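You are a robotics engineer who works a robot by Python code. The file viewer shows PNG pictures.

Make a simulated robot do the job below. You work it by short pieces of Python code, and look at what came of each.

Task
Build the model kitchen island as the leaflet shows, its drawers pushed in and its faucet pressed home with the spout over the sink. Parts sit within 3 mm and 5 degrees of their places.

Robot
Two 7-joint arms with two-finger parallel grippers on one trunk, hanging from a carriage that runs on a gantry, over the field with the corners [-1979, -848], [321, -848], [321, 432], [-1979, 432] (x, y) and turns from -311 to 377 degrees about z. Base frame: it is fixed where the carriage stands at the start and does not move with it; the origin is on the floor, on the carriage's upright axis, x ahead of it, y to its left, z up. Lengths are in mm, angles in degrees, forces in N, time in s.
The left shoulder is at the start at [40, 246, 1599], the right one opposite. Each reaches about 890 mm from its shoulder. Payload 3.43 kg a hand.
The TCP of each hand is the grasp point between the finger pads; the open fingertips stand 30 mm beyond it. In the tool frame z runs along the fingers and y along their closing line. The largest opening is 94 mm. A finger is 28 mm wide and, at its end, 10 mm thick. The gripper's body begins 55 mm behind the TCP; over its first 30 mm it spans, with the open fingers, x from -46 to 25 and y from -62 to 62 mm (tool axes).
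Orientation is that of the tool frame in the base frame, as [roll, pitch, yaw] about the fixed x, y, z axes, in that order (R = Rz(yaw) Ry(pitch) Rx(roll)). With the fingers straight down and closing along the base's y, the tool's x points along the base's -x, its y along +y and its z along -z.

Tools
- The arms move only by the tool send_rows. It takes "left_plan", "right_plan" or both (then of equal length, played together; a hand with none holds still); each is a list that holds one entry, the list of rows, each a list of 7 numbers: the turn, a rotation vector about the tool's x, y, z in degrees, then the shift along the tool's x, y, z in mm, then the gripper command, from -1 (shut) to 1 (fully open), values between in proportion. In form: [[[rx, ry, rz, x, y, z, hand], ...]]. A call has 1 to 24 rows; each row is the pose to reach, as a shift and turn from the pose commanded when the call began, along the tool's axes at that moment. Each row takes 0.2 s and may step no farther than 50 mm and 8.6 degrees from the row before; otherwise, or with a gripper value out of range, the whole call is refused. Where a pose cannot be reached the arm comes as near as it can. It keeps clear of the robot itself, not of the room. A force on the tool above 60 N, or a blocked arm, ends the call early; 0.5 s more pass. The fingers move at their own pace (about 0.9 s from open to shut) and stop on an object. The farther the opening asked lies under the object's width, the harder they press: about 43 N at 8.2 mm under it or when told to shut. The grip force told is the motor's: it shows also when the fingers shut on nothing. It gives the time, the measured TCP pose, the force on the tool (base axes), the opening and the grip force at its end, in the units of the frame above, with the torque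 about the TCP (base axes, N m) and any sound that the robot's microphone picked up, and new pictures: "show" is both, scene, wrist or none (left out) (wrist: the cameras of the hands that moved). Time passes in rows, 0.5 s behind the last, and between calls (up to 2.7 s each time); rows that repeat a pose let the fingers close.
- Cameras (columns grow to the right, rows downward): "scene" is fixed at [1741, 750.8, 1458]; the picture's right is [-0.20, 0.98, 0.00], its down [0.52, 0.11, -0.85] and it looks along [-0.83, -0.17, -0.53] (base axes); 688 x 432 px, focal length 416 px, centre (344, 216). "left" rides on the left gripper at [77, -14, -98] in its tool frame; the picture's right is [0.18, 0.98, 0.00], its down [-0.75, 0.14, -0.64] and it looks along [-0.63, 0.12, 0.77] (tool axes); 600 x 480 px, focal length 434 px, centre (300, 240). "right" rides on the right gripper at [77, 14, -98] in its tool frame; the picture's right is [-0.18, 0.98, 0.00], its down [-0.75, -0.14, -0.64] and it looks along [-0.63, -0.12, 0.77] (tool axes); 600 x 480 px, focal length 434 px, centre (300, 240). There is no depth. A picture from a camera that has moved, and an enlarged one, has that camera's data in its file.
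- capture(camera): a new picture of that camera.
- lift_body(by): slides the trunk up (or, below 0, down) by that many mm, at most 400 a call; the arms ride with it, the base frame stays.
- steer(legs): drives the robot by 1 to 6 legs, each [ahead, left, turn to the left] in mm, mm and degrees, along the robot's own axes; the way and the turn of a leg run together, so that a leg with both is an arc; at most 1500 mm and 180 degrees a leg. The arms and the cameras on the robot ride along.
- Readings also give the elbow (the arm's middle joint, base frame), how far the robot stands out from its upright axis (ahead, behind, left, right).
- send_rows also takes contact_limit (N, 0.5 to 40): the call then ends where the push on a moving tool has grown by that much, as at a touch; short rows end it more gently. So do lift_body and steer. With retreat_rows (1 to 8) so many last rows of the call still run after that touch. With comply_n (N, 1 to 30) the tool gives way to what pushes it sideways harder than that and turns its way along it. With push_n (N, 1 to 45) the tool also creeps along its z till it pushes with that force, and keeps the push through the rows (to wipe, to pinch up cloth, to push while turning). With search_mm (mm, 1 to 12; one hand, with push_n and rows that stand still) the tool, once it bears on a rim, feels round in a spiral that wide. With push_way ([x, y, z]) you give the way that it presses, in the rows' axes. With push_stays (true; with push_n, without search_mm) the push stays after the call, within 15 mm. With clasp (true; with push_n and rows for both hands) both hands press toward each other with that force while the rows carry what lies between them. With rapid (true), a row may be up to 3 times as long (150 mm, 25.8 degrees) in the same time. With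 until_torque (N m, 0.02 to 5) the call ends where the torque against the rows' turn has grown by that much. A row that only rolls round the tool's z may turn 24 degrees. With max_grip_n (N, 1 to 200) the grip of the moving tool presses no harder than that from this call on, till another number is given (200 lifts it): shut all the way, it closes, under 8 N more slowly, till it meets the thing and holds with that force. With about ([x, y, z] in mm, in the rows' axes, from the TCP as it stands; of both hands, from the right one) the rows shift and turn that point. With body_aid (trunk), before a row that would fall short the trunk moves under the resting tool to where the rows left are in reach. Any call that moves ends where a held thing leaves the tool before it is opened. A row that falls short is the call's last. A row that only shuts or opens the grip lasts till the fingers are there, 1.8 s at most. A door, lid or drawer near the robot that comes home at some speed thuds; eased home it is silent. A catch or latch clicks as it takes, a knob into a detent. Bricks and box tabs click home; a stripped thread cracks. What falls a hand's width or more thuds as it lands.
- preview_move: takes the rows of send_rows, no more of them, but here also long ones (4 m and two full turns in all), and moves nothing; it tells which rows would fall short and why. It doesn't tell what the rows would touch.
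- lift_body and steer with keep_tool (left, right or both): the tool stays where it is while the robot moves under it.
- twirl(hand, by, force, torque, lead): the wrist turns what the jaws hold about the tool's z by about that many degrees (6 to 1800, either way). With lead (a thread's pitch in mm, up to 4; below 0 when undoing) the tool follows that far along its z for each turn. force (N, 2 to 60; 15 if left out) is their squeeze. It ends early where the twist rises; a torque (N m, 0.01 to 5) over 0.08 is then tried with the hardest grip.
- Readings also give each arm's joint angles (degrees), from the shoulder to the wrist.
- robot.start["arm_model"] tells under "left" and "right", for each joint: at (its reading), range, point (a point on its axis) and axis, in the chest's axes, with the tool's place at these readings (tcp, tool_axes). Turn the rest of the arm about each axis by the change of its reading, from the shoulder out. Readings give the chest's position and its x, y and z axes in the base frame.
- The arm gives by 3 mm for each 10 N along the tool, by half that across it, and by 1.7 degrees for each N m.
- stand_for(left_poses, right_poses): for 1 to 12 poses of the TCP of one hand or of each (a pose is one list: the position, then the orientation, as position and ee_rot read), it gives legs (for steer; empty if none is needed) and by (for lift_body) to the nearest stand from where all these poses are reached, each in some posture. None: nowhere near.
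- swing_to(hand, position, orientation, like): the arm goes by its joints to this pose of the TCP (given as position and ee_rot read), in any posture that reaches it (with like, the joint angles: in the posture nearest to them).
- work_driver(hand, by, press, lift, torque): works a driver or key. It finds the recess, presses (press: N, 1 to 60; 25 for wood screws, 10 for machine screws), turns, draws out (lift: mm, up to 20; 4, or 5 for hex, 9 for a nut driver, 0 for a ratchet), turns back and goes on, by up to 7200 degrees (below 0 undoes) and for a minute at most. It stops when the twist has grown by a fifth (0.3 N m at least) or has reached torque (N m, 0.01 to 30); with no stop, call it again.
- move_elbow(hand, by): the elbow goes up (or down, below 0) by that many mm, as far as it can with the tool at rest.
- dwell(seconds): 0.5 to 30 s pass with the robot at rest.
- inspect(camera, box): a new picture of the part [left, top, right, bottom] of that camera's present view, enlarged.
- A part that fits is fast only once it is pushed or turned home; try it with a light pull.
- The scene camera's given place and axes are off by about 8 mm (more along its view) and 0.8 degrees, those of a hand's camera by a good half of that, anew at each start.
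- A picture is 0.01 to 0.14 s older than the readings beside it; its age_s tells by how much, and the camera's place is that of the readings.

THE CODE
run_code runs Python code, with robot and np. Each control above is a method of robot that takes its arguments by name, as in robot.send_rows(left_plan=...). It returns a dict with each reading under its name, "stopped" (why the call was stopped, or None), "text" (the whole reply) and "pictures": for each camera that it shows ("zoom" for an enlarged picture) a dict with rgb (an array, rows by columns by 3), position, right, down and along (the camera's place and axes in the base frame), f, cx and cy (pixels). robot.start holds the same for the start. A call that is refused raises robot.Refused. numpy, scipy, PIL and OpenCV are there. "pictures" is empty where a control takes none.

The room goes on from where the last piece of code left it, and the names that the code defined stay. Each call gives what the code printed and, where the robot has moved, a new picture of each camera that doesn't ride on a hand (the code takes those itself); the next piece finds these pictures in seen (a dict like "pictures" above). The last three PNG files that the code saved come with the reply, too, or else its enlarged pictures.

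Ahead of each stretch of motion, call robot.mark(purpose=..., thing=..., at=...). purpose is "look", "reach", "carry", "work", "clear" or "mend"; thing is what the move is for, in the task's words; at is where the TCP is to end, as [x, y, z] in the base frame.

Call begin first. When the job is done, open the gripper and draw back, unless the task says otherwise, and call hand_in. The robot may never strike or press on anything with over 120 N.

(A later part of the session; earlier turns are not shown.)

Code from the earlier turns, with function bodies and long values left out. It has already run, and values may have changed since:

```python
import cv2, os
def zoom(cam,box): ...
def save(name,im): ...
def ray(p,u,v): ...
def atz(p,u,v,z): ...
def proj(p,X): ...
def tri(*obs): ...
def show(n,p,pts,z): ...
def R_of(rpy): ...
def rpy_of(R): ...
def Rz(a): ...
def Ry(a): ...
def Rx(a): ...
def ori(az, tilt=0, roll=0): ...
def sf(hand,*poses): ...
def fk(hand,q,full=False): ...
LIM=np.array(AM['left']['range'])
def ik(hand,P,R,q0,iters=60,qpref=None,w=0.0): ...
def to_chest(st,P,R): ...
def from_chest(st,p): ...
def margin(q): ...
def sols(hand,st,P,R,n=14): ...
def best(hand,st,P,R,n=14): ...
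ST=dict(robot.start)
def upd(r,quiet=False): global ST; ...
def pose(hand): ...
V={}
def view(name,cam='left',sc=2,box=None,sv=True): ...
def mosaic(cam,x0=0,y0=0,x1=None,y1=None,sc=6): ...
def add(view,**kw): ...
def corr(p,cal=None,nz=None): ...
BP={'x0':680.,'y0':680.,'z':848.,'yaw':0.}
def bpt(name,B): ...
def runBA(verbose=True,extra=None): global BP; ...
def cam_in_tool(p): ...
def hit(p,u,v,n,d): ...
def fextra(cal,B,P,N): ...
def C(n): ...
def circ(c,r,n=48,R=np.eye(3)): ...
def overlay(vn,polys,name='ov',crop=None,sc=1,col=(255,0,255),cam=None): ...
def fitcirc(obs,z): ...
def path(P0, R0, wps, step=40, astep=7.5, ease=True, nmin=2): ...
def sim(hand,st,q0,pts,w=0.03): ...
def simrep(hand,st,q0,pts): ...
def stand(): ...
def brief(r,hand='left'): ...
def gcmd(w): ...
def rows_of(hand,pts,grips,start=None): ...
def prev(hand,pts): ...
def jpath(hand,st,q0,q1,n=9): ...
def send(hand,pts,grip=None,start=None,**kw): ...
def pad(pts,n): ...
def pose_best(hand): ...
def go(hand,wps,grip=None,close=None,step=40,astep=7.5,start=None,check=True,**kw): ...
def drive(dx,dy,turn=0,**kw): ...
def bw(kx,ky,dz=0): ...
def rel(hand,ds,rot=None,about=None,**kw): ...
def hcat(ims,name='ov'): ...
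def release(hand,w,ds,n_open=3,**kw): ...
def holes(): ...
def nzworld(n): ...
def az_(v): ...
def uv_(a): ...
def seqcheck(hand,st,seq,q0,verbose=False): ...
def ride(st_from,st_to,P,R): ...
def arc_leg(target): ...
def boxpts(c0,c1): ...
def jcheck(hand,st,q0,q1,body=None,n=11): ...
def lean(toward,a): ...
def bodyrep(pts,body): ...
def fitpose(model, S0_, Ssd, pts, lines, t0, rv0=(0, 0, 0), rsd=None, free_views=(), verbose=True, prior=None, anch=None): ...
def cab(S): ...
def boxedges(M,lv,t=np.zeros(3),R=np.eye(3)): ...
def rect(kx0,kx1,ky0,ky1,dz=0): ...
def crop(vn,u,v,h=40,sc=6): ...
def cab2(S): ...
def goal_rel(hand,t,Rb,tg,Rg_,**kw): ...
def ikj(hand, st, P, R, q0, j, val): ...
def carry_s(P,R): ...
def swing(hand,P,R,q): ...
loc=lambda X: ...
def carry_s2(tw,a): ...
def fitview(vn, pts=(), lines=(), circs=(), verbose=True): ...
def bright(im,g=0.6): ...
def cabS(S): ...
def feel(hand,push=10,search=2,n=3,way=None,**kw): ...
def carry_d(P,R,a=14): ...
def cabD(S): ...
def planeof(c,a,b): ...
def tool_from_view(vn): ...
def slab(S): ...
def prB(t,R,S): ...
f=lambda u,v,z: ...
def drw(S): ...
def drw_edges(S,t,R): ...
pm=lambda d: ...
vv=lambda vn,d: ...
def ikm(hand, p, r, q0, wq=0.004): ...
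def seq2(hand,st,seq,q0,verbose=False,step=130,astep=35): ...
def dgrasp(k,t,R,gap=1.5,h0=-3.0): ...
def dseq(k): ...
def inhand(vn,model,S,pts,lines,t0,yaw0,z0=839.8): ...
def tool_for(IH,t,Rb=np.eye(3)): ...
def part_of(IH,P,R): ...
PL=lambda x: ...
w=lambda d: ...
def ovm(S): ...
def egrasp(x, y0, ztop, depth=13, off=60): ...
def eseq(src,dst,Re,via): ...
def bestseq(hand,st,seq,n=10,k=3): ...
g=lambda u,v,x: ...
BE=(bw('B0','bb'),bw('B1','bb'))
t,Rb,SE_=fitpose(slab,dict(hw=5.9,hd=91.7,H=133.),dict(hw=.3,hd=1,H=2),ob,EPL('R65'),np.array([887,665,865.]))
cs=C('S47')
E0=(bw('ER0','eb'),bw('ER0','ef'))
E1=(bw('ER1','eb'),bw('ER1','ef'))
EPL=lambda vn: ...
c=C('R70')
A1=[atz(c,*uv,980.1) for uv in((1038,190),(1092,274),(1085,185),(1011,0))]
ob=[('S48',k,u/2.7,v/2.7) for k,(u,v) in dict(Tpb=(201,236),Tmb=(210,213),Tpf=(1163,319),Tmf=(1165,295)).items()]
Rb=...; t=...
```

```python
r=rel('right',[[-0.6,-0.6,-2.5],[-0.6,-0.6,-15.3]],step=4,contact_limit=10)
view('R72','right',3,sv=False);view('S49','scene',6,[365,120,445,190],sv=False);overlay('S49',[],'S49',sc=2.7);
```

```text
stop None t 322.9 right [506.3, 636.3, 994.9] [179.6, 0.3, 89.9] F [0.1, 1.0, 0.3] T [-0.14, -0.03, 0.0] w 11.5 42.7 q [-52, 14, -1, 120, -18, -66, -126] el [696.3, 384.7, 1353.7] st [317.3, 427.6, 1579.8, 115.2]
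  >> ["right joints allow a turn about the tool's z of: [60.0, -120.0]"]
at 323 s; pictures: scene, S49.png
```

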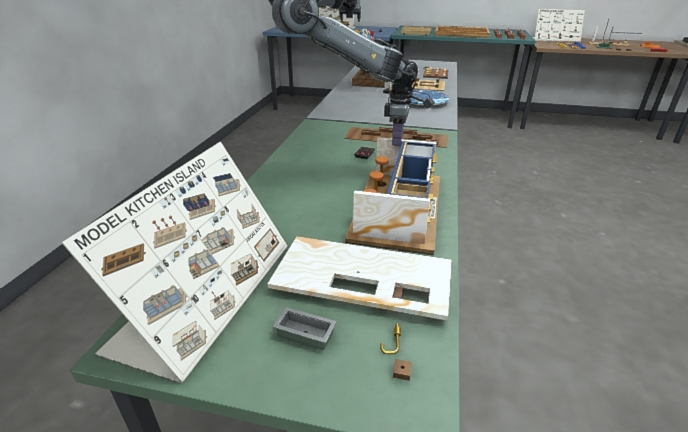

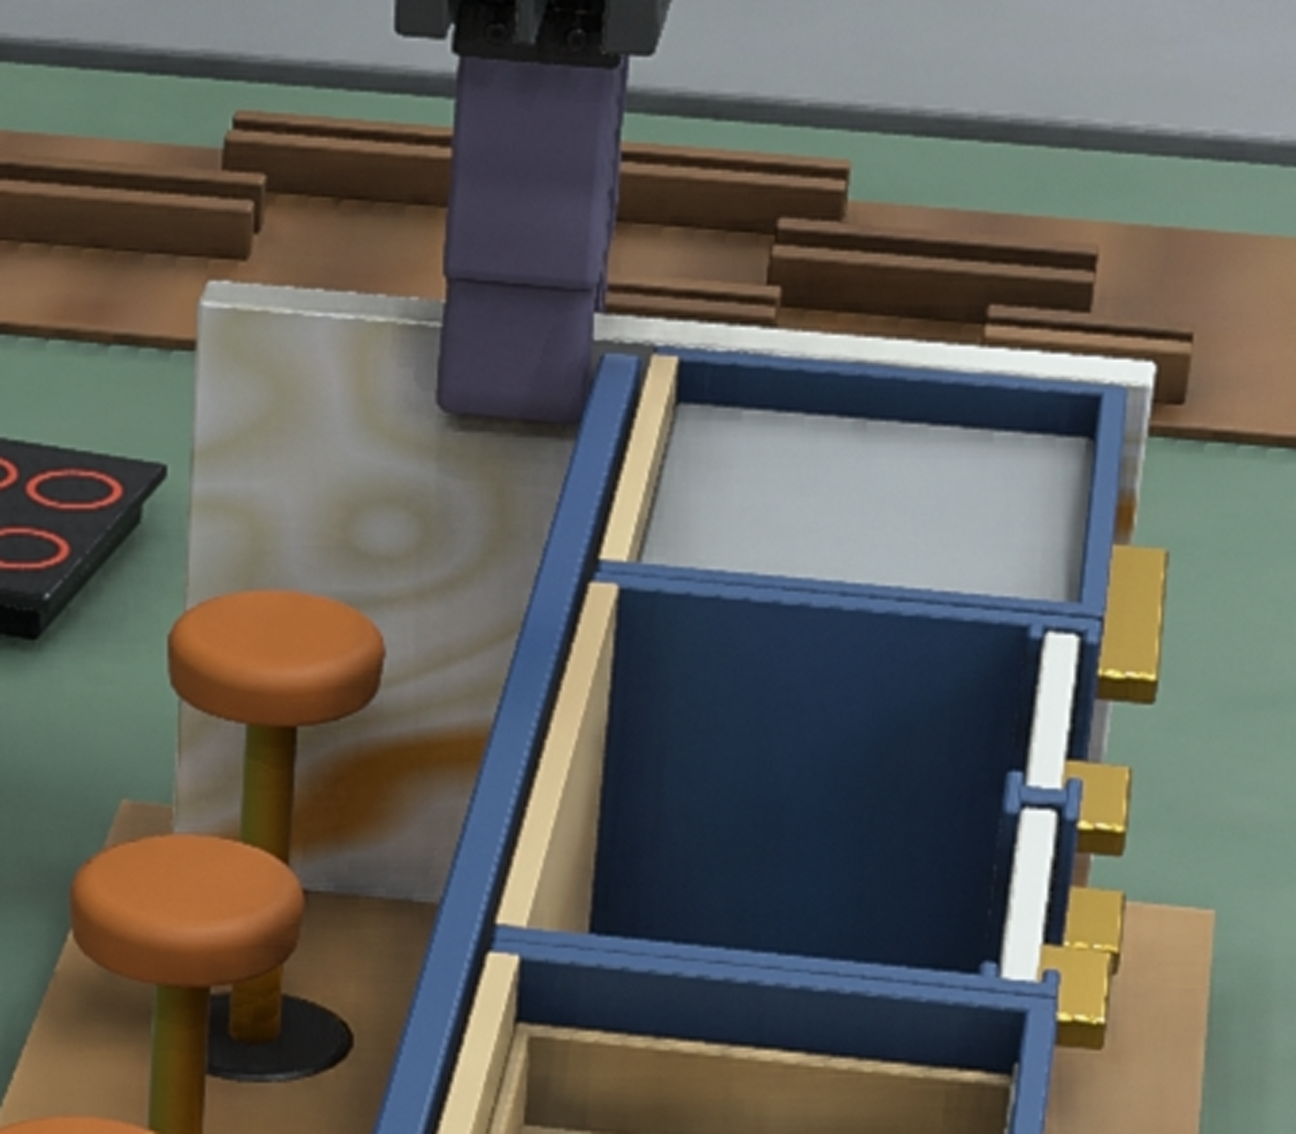

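```python
view('S50','scene',6,[258,230,460,330],sv=False);overlay('S50',[],'a',sc=1.6)
view('S51','scene',6,[262,300,432,390],sv=False);overlay('S51',[],'b',sc=1.9)
lm=V['LM']['rgb']
# rectify the leaflet's lower right part
src=np.float32([[160,716],[1027,122],[1378,664],[769,1438]]);W_,H_=3600,2100
Hm=cv2.getPerspectiveTransform(src,np.float32([[0,0],[W_,0],[W_,H_],[0,H_]]))
rl=cv2.warpPerspective(lm,Hm,(W_,H_),flags=cv2.INTER_CUBIC)
save('c.png',np.vstack([rl[1400:2100,0:1800],rl[1400:2100,1800:3600]]))
```

```text
at 323 s; pictures: a.png, b.png, c.png
```

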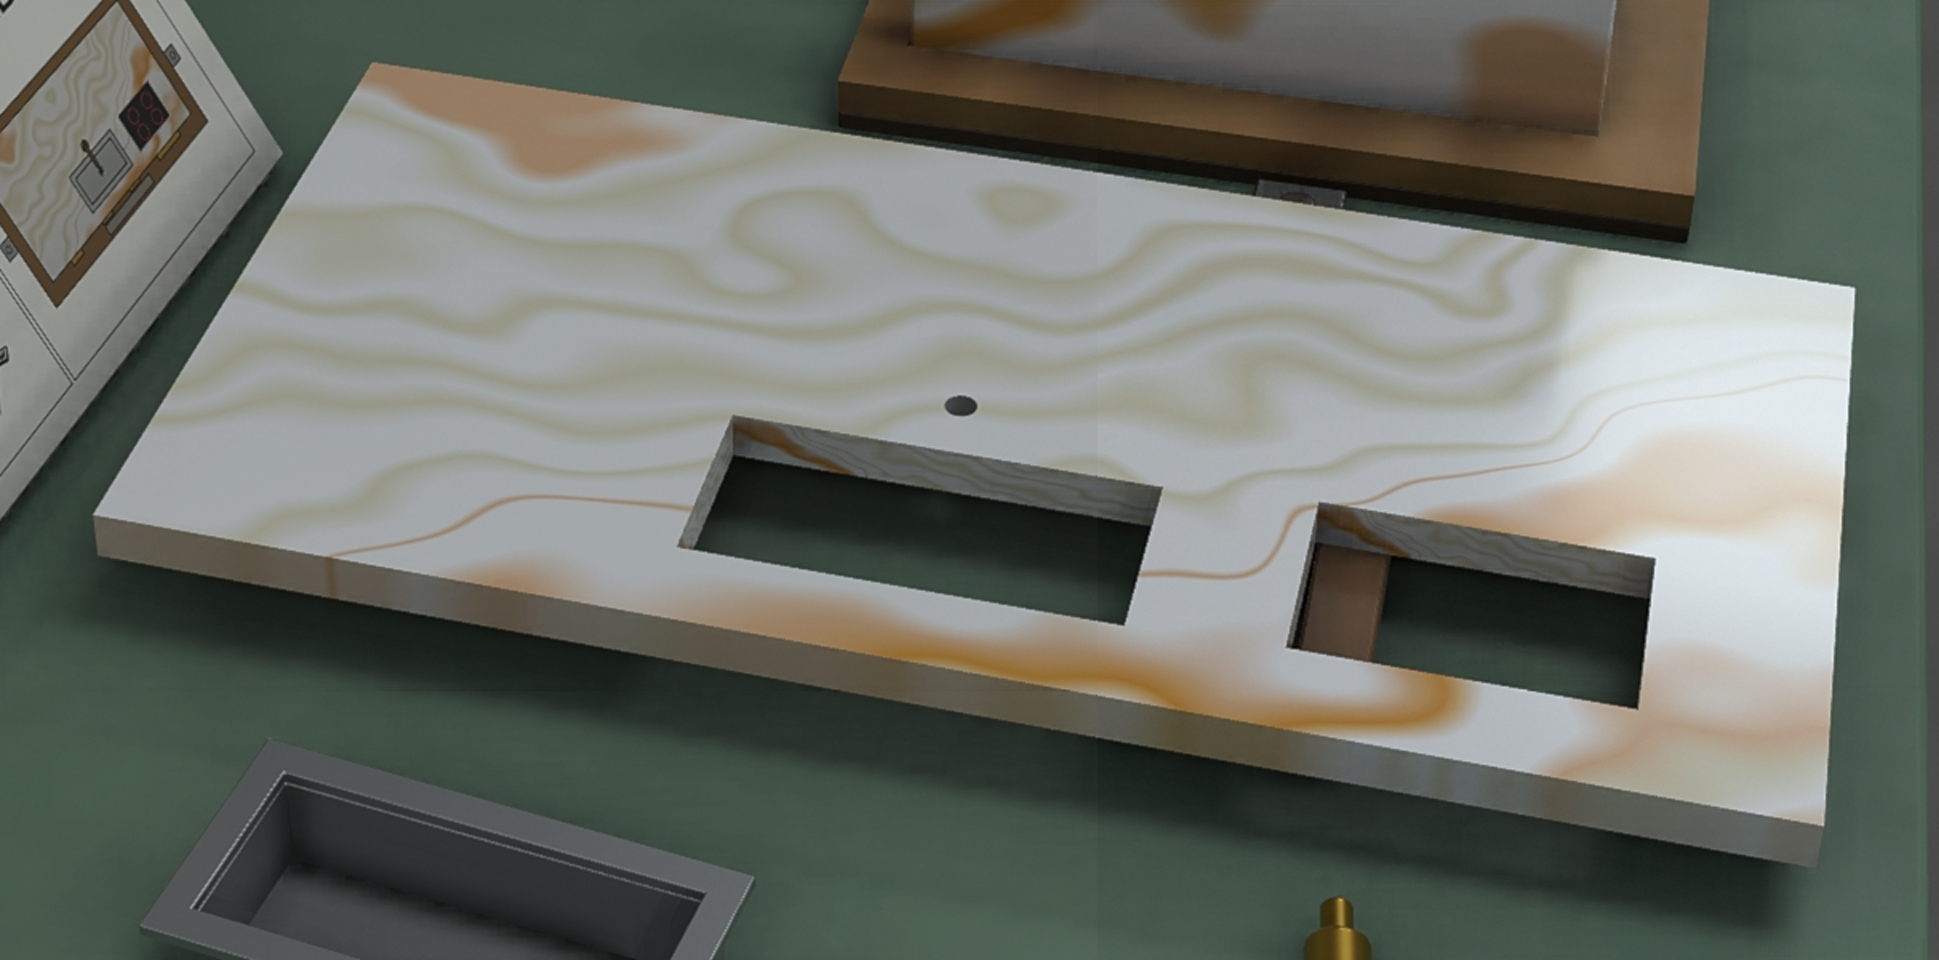

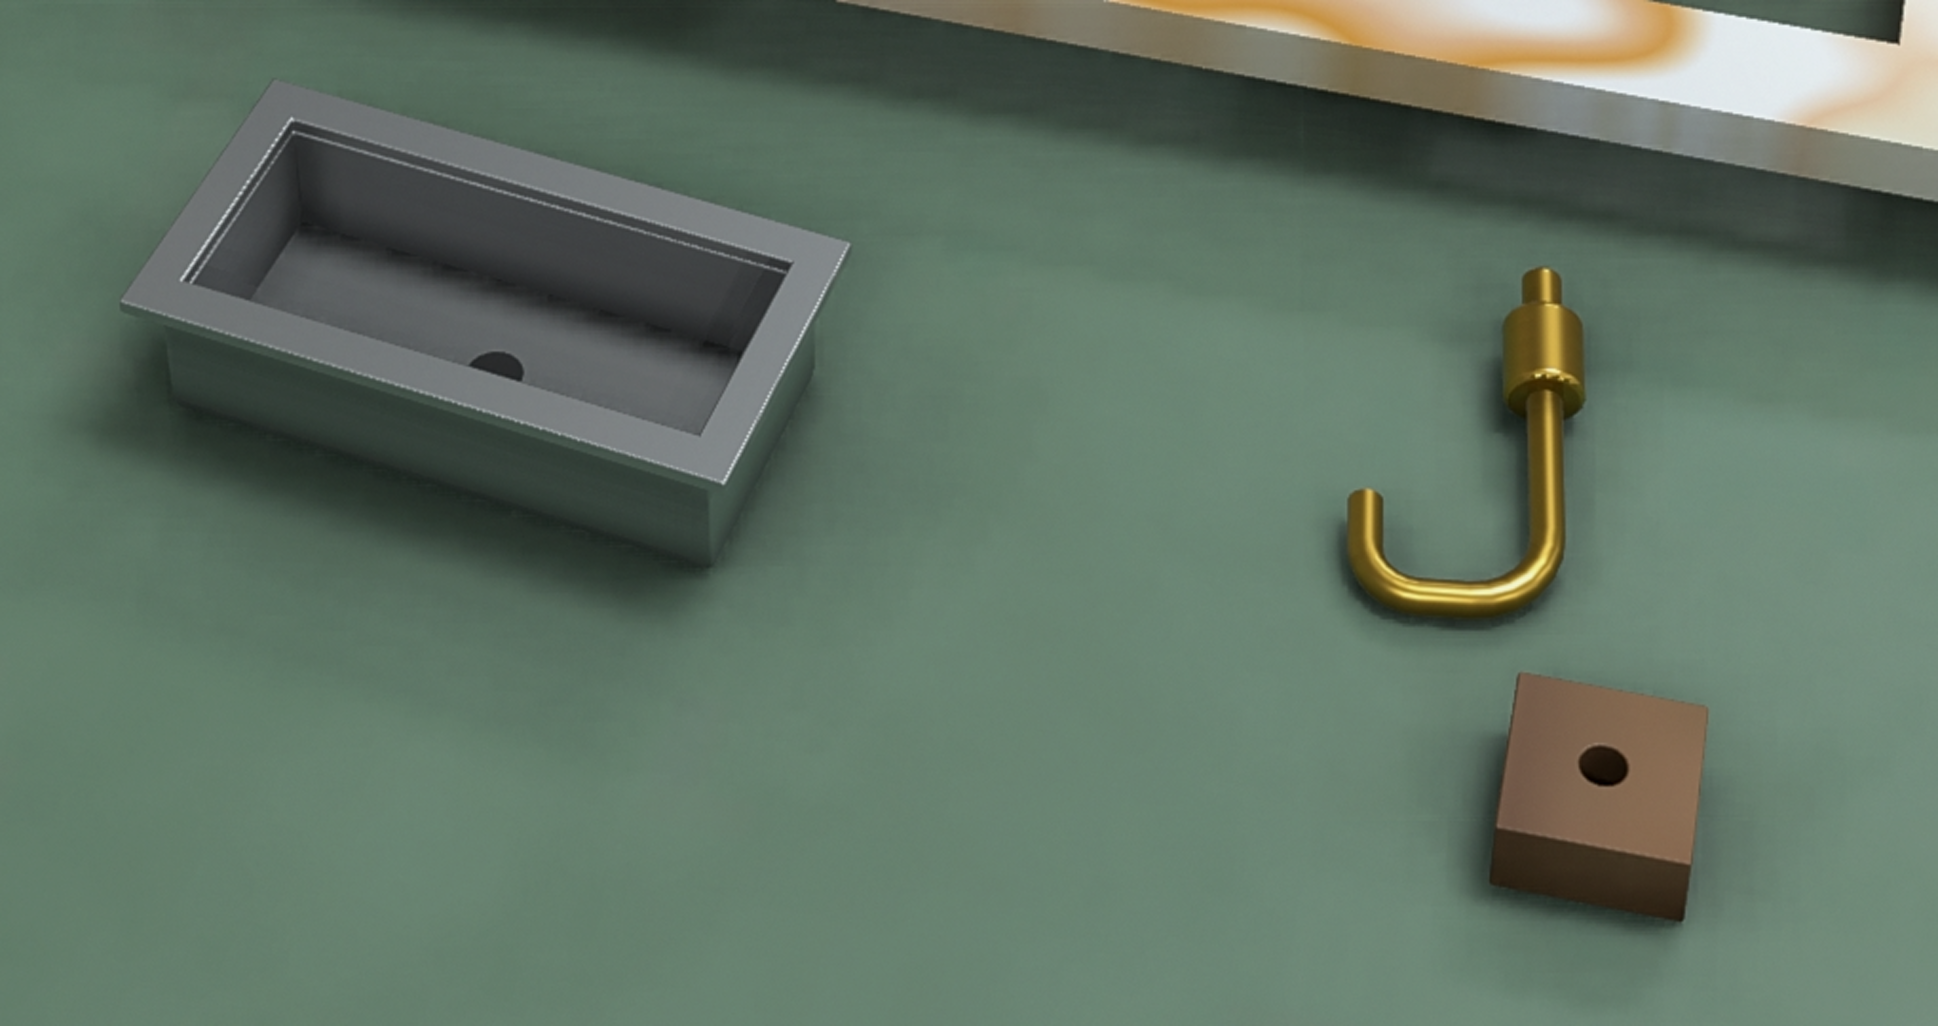

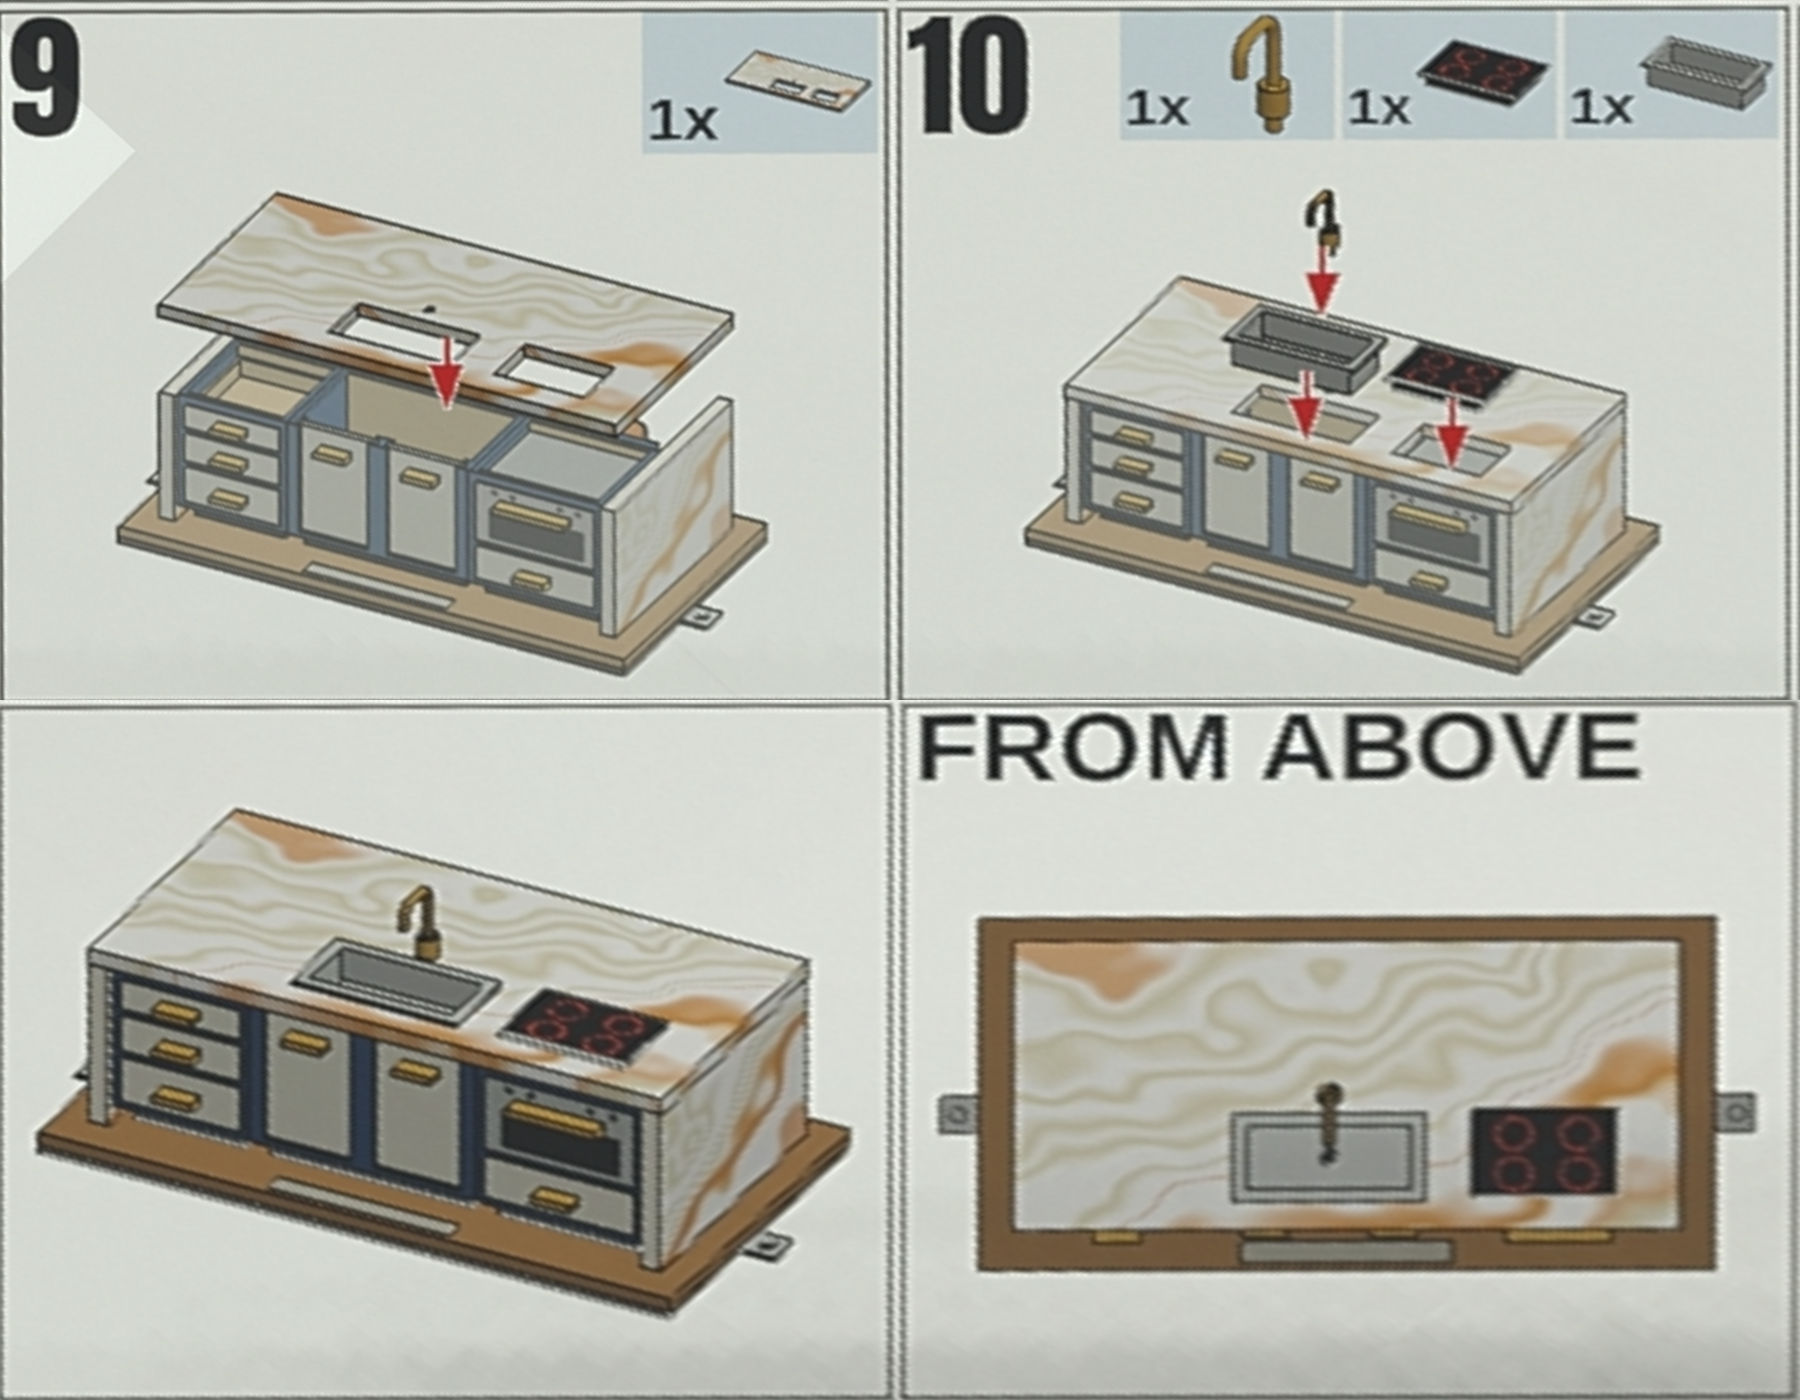

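```python
def ctm(S):
    M={}
    for sx,a in((1,'p'),(-1,'m')):
        for sy,b in((1,'f'),(-1,'b')):
            M['T'+a+b]=[sx*S['hl'],sy*S['hd'],0];M['B'+a+b]=[sx*S['hl'],sy*S['hd'],-S['th']]
            M['S'+a+b]=[S['sx']+sx*S['sw'],S['sy']+sy*S['sd'],0];M['C'+a+b]=[S['cx']+sx*S['cw'],S['cy']+sy*S['cd'],0]
            M['s'+a+b]=[S['sx']+sx*S['sw'],S['sy']+sy*S['sd'],-S['th']]
    M['F']=[S['sx'],S['fy'],0];return M
def ct_edges(S,t,R):
    M=ctm(S);g=lambda *ns:[t+R@np.array(M[n],float) for n in ns]
    return [g(*[l+k for k in('pf','pb','mb','mf','pf')]) for l in 'TBSC']+[[t+R@(np.array(M['F'])+3.5*np.array([np.cos(a),np.sin(a),0])) for a in np.linspace(0,6.3,20)]]
ob=[('S50',k,u/1.6,v/1.6) for k,(u,v) in dict(Tpb=(373,62),Tmb=(1856,288),Tpf=(94,514),Tmf=(1825,827),Bpf=(97,554),Bmf=(1818,868),Spb=(734,415),Smb=(1162,488),Spf=(678,546),Smf=(1125,625),spb=(735,456),Cpb=(1318,502),Cmb=(1656,559),Cpf=(1286,647),Cmf=(1638,709),F=(961,405.5)).items()]
ob+=vv('R65',dict(Tpb=(1218,873),F=(1767,115)))+vv('R66',dict(Tpb=(1271,883)))+vv('R42',dict(Tmb=(1743,289),Bmb=(1711,242)))+vv('R47',dict(Tmb=(1700,165),Bmb=(1670,130)))
ln=[('R65','Tpb','Tmb',1206,0),('R65','Tpb','Tpf',1800,809),('R42','Tpb','Tmb',1499,860),('R47','Tpb','Tmb',1497,860)]
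S0c=dict(hl=189,hd=92,th=12,sx=10,sy=45,sw=50,sd=25,cx=-112,cy=42,cw=35,cd=25,fy=8)
CT=fitpose(ctm,S0c,{k:20 for k in S0c},ob,ln,np.array([1037,628,870.]),(0,0,-90),rsd=(.15,.15,10),free_views=['R66'])
overlay('S50',ct_edges(CT[2],*CT[:2]),'a',sc=1.5);
```

```text
rms 0.8 []
t [1037.41  628.58  870.1 ] +- [0.26 0.2  0.27] rv [ 2.000e-02  2.000e-02 -9.137e+01] +- [0.1  0.1  0.04] {'hl': 189.86, 'hd': 92.46, 'th': 11.65, 'sx': 9.6, 'sy': 46.33, 'sw': 50.31, 'sd': 23.19, 'cx': -112.98, 'cy': 43.47, 'cw': 37.54, 'cd': 24.28, 'fy': 5.31} {'R66': [-0.47, 0.48, 0.07, -0.03, -0.03, 0.01]}
at 323 s; pictures: a.png
```

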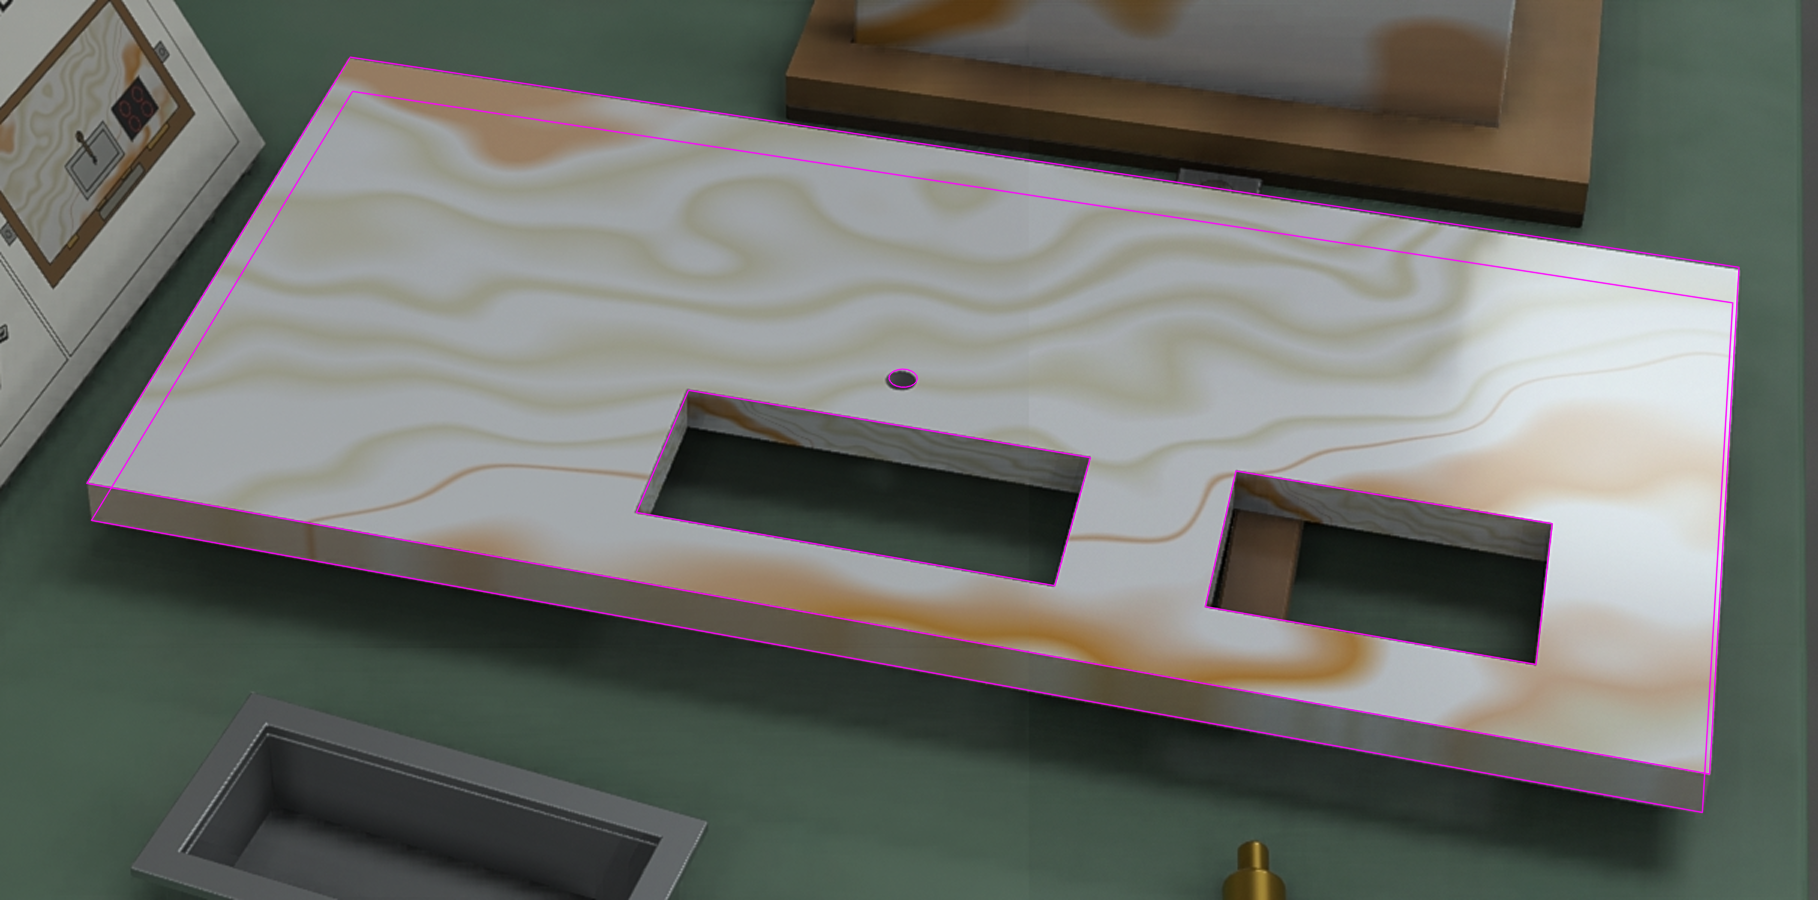

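```python
def trm(S):
    # tray: origin at the bottom centre; flange (a,b), thickness ft, height H; body (c,d); inner (e,f)
    M={}
    for sx,a in((1,'p'),(-1,'m')):
        for sy,b in((1,'f'),(-1,'b')):
            M['T'+a+b]=[sx*S['a'],sy*S['b'],S['H']];M['U'+a+b]=[sx*S['a'],sy*S['b'],S['H']-S['ft']]
            M['B'+a+b]=[sx*S['c'],sy*S['d'],0];M['C'+a+b]=[sx*S['c'],sy*S['d'],S['H']-S['ft']];M['I'+a+b]=[sx*S['e'],sy*S['f'],S['H']]
    return M
def tr_edges(S,t,R,lv='TUBI'):
    M=trm(S);g=lambda *ns:[t+R@np.array(M[n],float) for n in ns]
    return [g(*[l+k for k in('pf','pb','mb','mf','pf')]) for l in lv]+[g('B'+k,'C'+k) for k in('pf','pb','mb','mf')]
ob=[('S51',k,u/1.9,v/1.9) for k,(u,v) in dict(Tpb=(274,78),Tmb=(851,241),Tpf=(119,301),Tmf=(724,485),Upf=(121,309),Umf=(724,494),Bpf=(172,398),Bmf=(711,567),Bmb=(814,369),Ipb=(291,120),Imb=(795,263),Ipf=(180,282),Imf=(700,437)).items()]
S0s=dict(a=55,b=28.5,H=29,ft=2,c=49.5,d=22.5,e=47,f=20)
SK=fitpose(trm,S0s,dict(a=5,b=5,H=5,ft=1,c=5,d=5,e=5,f=5),ob,[],np.array([1212,557,839.8]),(0,0,-95),rsd=(.1,.1,20),prior=lambda t,R,S:[(t[2]-839.8)/.3])
ob=vv('R71',dict(Tmf=(140,730),Tpf=(464,722),Tmb=(217,876),Tpb=(511,869),Umf=(140,720),Upf=(463,712),Bmf=(184,707),Bpf=(459,700)))+vv('R70',dict(Tmf=(204,697),Tpf=(525,689),Tmb=(273,845),Umf=(204,687),Bmf=(246,675),Bpf=(518,669)))
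ob+=[('S19',k,u/2,v/2) for k,(u,v) in dict(Tmb=(680,379),Tmf=(844,403),Tpb=(585,479),Tpf=(758,504),Upb=(585,487),Bpb=(603,511),Bpf=(747,532),Bmf=(824,449)).items()]
S0k=dict(a=42,b=27,H=14,ft=2.5,c=37,d=23.5,e=1,f=1)
CK=fitpose(trm,S0k,dict(a=5,b=5,H=5,ft=1,c=5,d=5),ob,[],np.array([331,501,839.8]),(0,0,-9),rsd=(.1,.1,20),prior=lambda t,R,S:[(t[2]-839.8)/.3])
view('S52','scene',6,[376,320,404,358],sv=False);overlay('S52',[],'a',sc=6)
cs=C('S51');g=lambda u,v,z:atz(cs,u/1.9,v/1.9,z).round(1)
print('peg',g(1541,275,846.6),'base',g(1503,330,846.6),g(1583,330,846.6),g(1544,398,846.6),'stem',g(1529,480,845),g(1565,480,845),'bar',g(1460,598,843.5),'spout',g(1365,500,843),g(1348,515,843),g(1383,515,843))
```

```text
rms 0.4 []
t [1214.74  548.06  839.8 ] +- [0.42 0.19 0.3 ] rv [-1.000e-02 -1.000e-02 -9.774e+01] +- [0.1  0.1  0.16] {'a': 54.95, 'b': 28.06, 'H': 27.04, 'ft': 1.99, 'c': 50.08, 'd': 22.77, 'e': 47.59, 'f': 20.31} {}
rms 1.2 [('R71Tmf', np.float64(-2.8)), ('R71Upf', np.float64(2.6))]
t [331.55 501.68 839.96] +- [0.22 0.24 0.26] rv [ 0.04 -0.01 -9.17] +- [0.1  0.1  0.17] {'a': 41.68, 'b': 27.27, 'H': 13.02, 'ft': 2.97, 'c': 36.44, 'd': 23.6} {}
peg [1155.4  720.7  846.6] base [1169.6  715.8  846.6] [1166.4  729.2  846.6] [1183.2  724.4  846.6] stem [1200.  724.  845.] [1198.7  729.9  845. ] bar [1225.7  716.   843.5] spout [1208.7  697.8  843. ] [1212.5  695.5  843. ] [1211.2  701.2  843. ]
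at 323 s; pictures: a.png
```

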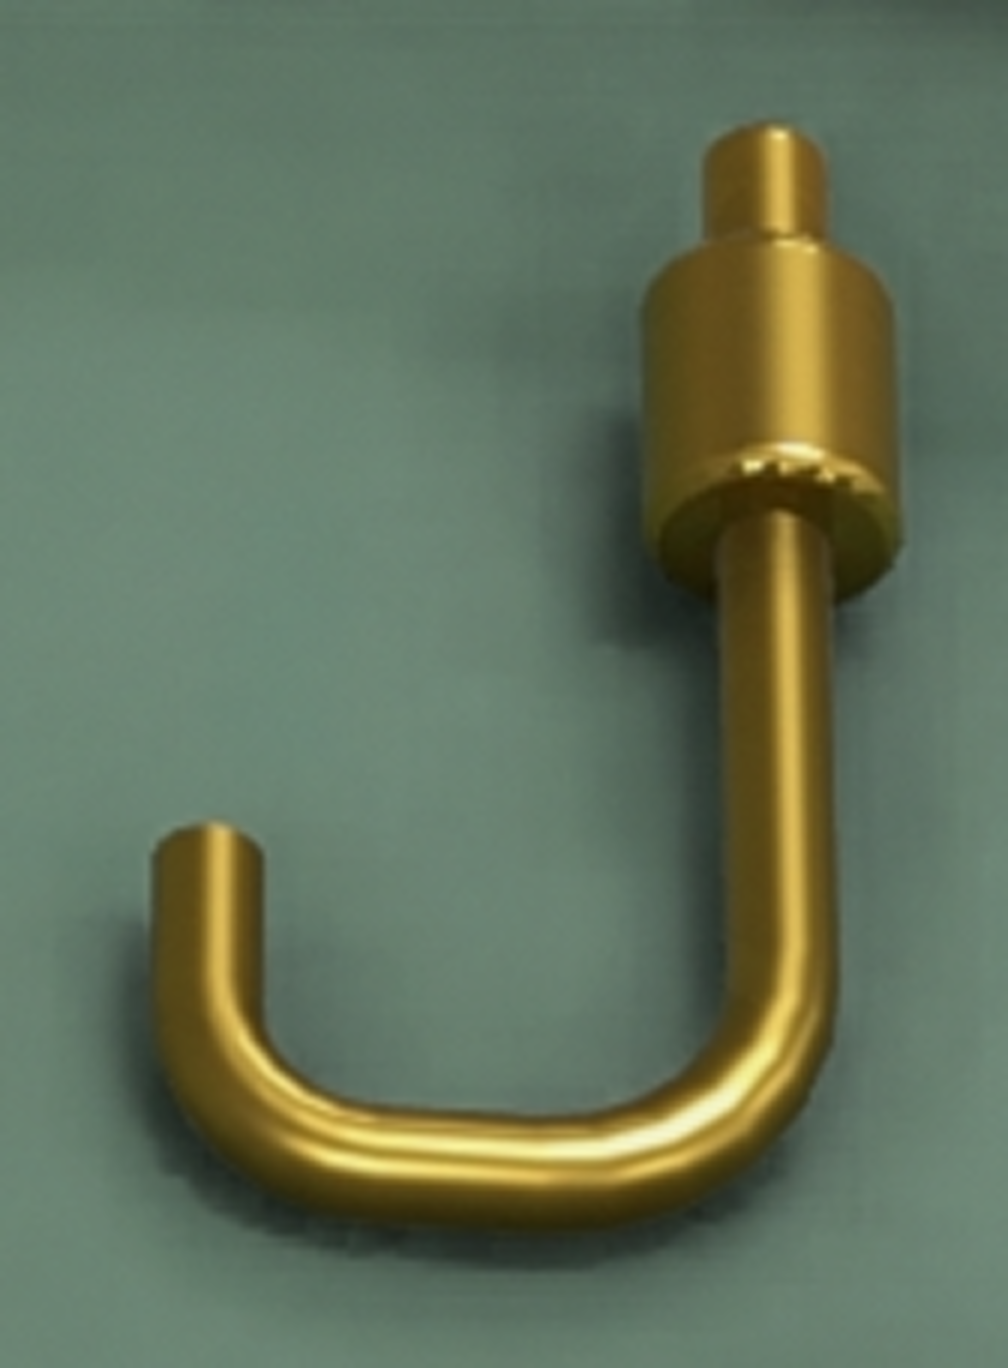

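```python
import inspect as _ins
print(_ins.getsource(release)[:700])
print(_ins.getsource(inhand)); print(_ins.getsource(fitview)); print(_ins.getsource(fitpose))
v=view('s_a','scene',2)
v=view('r_a','right',2)
print(ST['right_position'],ST['right_ee_rot'],ST['right_contact_force'],ST['left_position'],ST['left_ee_rot'],ST['left_elbow'])
```

```text
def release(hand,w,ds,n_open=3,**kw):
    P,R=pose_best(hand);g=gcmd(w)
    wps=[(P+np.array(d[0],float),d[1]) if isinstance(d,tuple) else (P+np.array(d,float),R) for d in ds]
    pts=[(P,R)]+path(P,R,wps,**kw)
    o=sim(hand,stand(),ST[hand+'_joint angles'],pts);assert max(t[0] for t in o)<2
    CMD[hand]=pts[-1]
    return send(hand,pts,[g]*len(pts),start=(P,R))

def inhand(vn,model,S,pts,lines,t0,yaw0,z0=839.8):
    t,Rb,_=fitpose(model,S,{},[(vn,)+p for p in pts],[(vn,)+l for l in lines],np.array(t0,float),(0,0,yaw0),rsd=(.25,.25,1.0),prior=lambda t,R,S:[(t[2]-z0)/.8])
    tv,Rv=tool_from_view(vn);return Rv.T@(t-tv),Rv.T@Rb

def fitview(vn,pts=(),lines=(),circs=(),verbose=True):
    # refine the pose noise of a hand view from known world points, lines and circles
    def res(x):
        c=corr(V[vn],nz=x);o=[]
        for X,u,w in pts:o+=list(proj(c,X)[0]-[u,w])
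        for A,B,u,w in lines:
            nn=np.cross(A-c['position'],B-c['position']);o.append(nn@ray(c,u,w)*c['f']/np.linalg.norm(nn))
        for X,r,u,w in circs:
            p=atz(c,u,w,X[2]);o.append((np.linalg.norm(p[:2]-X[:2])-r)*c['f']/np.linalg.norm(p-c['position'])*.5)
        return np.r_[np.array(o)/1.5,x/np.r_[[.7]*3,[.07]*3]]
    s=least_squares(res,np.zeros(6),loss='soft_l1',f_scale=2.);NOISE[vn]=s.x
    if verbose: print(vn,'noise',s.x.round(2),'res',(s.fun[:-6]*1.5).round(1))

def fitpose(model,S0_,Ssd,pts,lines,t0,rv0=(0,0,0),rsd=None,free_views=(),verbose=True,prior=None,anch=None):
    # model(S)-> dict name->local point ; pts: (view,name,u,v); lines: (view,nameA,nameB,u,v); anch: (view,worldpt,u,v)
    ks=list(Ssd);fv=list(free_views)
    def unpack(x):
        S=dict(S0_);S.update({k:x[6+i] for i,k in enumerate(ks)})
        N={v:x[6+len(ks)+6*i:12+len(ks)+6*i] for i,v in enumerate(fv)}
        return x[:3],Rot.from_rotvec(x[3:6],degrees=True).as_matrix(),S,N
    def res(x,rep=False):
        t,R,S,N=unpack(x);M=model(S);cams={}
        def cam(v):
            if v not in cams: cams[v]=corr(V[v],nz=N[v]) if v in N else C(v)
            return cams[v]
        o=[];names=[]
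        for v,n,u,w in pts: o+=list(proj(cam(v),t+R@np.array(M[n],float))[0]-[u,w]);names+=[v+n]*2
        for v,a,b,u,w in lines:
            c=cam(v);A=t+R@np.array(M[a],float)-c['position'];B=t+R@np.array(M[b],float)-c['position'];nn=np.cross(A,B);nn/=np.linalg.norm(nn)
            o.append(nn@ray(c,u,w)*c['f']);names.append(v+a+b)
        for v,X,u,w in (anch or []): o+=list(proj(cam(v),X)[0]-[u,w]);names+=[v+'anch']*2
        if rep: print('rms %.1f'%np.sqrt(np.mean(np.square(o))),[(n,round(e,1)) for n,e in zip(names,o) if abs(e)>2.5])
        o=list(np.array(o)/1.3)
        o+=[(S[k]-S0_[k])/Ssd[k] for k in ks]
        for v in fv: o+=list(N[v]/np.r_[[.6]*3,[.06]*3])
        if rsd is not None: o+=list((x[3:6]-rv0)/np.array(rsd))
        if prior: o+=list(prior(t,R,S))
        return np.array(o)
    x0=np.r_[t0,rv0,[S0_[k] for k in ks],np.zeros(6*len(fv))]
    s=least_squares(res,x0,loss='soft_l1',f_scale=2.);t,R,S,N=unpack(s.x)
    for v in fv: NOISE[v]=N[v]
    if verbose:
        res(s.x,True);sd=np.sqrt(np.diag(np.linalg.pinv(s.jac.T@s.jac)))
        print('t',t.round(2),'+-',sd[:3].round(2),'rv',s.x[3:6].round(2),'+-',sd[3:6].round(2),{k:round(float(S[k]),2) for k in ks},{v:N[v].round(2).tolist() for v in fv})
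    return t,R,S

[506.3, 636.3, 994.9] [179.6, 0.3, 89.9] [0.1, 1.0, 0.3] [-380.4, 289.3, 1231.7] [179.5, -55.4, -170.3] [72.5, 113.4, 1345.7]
at 323 s; pictures: s_a.png, r_a.png
```

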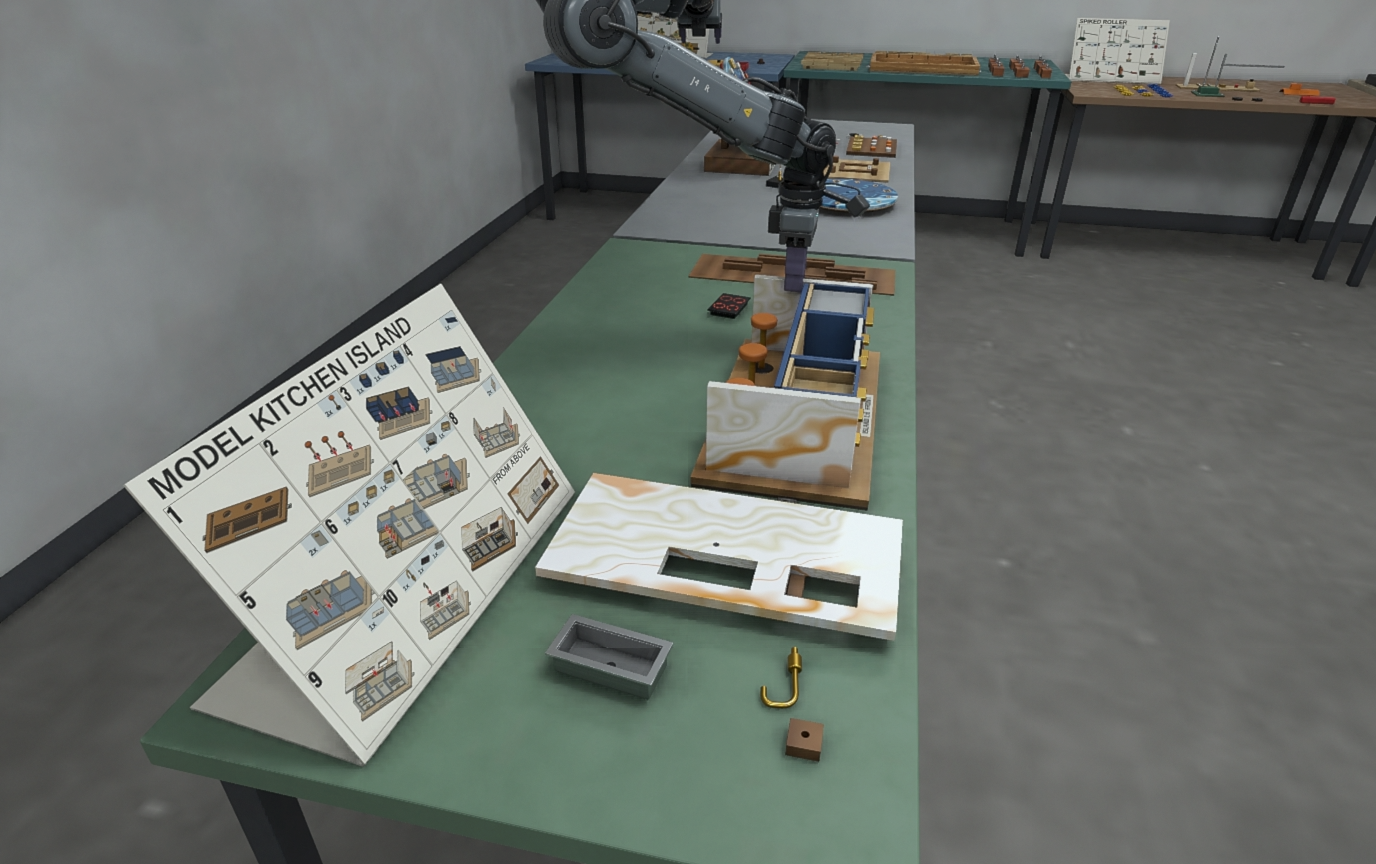

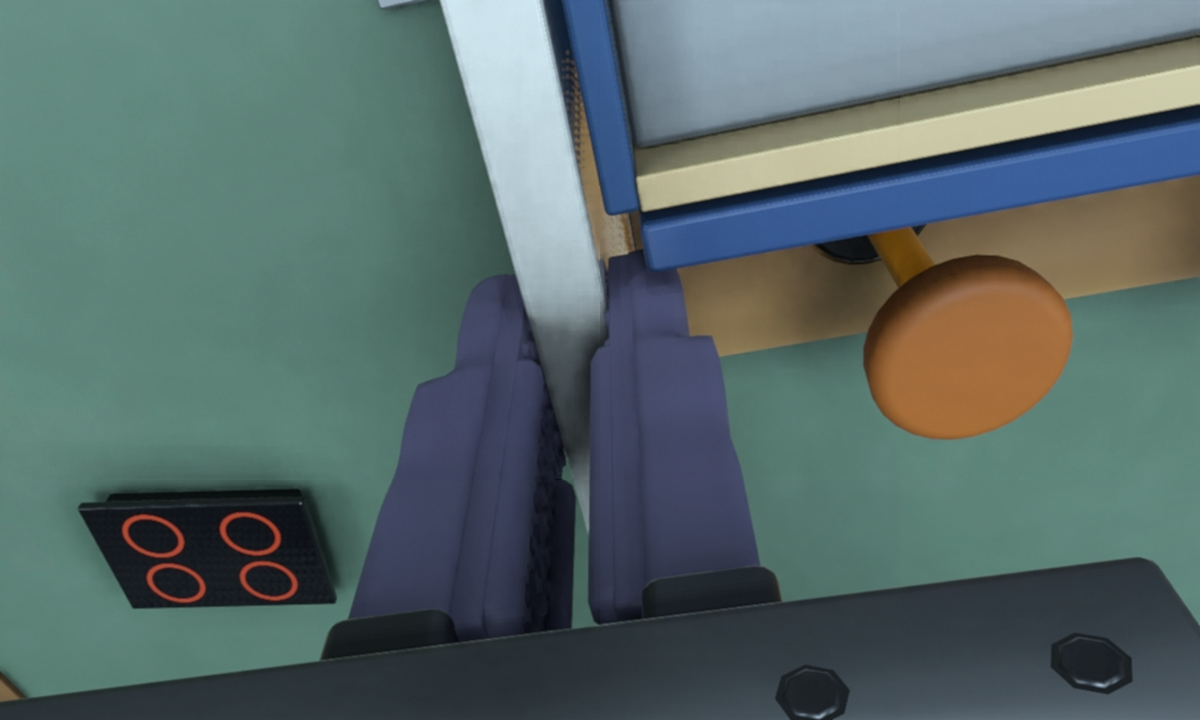

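```python
print(LIM.round())
tC,RC,SC=CT
gF=tC+RC@np.array([5.9,81,0]);print('front web',gF.round(1))
zg=tC[2]-11.65-5+30.4
def ctseq(az):
    P0=np.array([gF[0],gF[1],zg]);R0=ori(az-1.37);P1=np.array([691.2+5.9,664+81,980-5+30.4]);R1=ori(az+90)
    return [(P0+[0,0,40],R0),(P0,R0),(P0+[0,0,150],R0),(P1+[0,0,28],R1),(P1,R1)]
import time
t0=time.time()
for hd in (115,100,88):
  for z in (1400,1450):
    st=[320,431,z,hd]
    for az in (90,270):
        print(hd,z,az,bestseq('right',st,ctseq(az),n=8,k=2))
print(time.time()-t0)
```

```text
[[ -66.  170.]
 [ -23.  147.]
 [-147.  147.]
 [   2.  144.]
 [ -84.   84.]
 [-115.  115.]
 [-172.  172.]]
front web [1118.2  620.7  870.1]
115 1400 90 [(True, 5, [137, 116, 96, 18, 48, 37, 147], [101, 21, 126, 135, 54, -19, 58])]
115 1400 270 [(True, 4, [-43, 64, -84, 17, 49, 37, -33], [-8, 120, -65, 136, -15, -15, -138])]
115 1450 90 [(False, 0, [146, 123, 130, 10, -1, 53, 95], [144, 63, 132, 130, -4, -18, 44])]
115 1450 270 [(True, 9, [146, 123, 129, 10, 0, 53, -84], [145, 63, 132, 130, -4, -18, -136])]
100 1400 90 [(False, 0, [14, 44, 93, 34, 54, -70, -133], [-13, -11, 40, 133, 0, -115, -121])]
100 1400 270 [(False, 0, [1, 34, 89, 51, 4, -85, 99], [-13, -11, 40, 133, 0, -115, 59])]
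100 1450 90 [(True, 2, [-10, 50, 77, 17, -40, -58, -34], [-24, 5, 21, 125, 42, -109, -138])]
100 1450 270 [(True, 1, [-3, 67, -53, 20, -39, 37, -120], [-32, 90, -8, 124, -56, -21, -142])]
88 1400 90 [(True, 0, [20, 68, -39, 23, -64, 7, 35], [-55, 125, 14, 125, -41, -7, 52])]
88 1400 270 [(True, 4, [23, 73, -62, 34, -54, 20, -128], [76, 76, -100, 123, -71, -16, -137])]
88 1450 90 [(True, 12, [33, 61, -93, 17, -40, 38, 64], [65, 73, -97, 117, -65, -20, 38])]
88 1450 270 [(True, 10, [33, 64, -96, 22, -37, 37, -112], [63, 73, -95, 117, -66, -20, -142])]
21.0338454246521
at 323 s; pictures: none, as the robot has not moved
```

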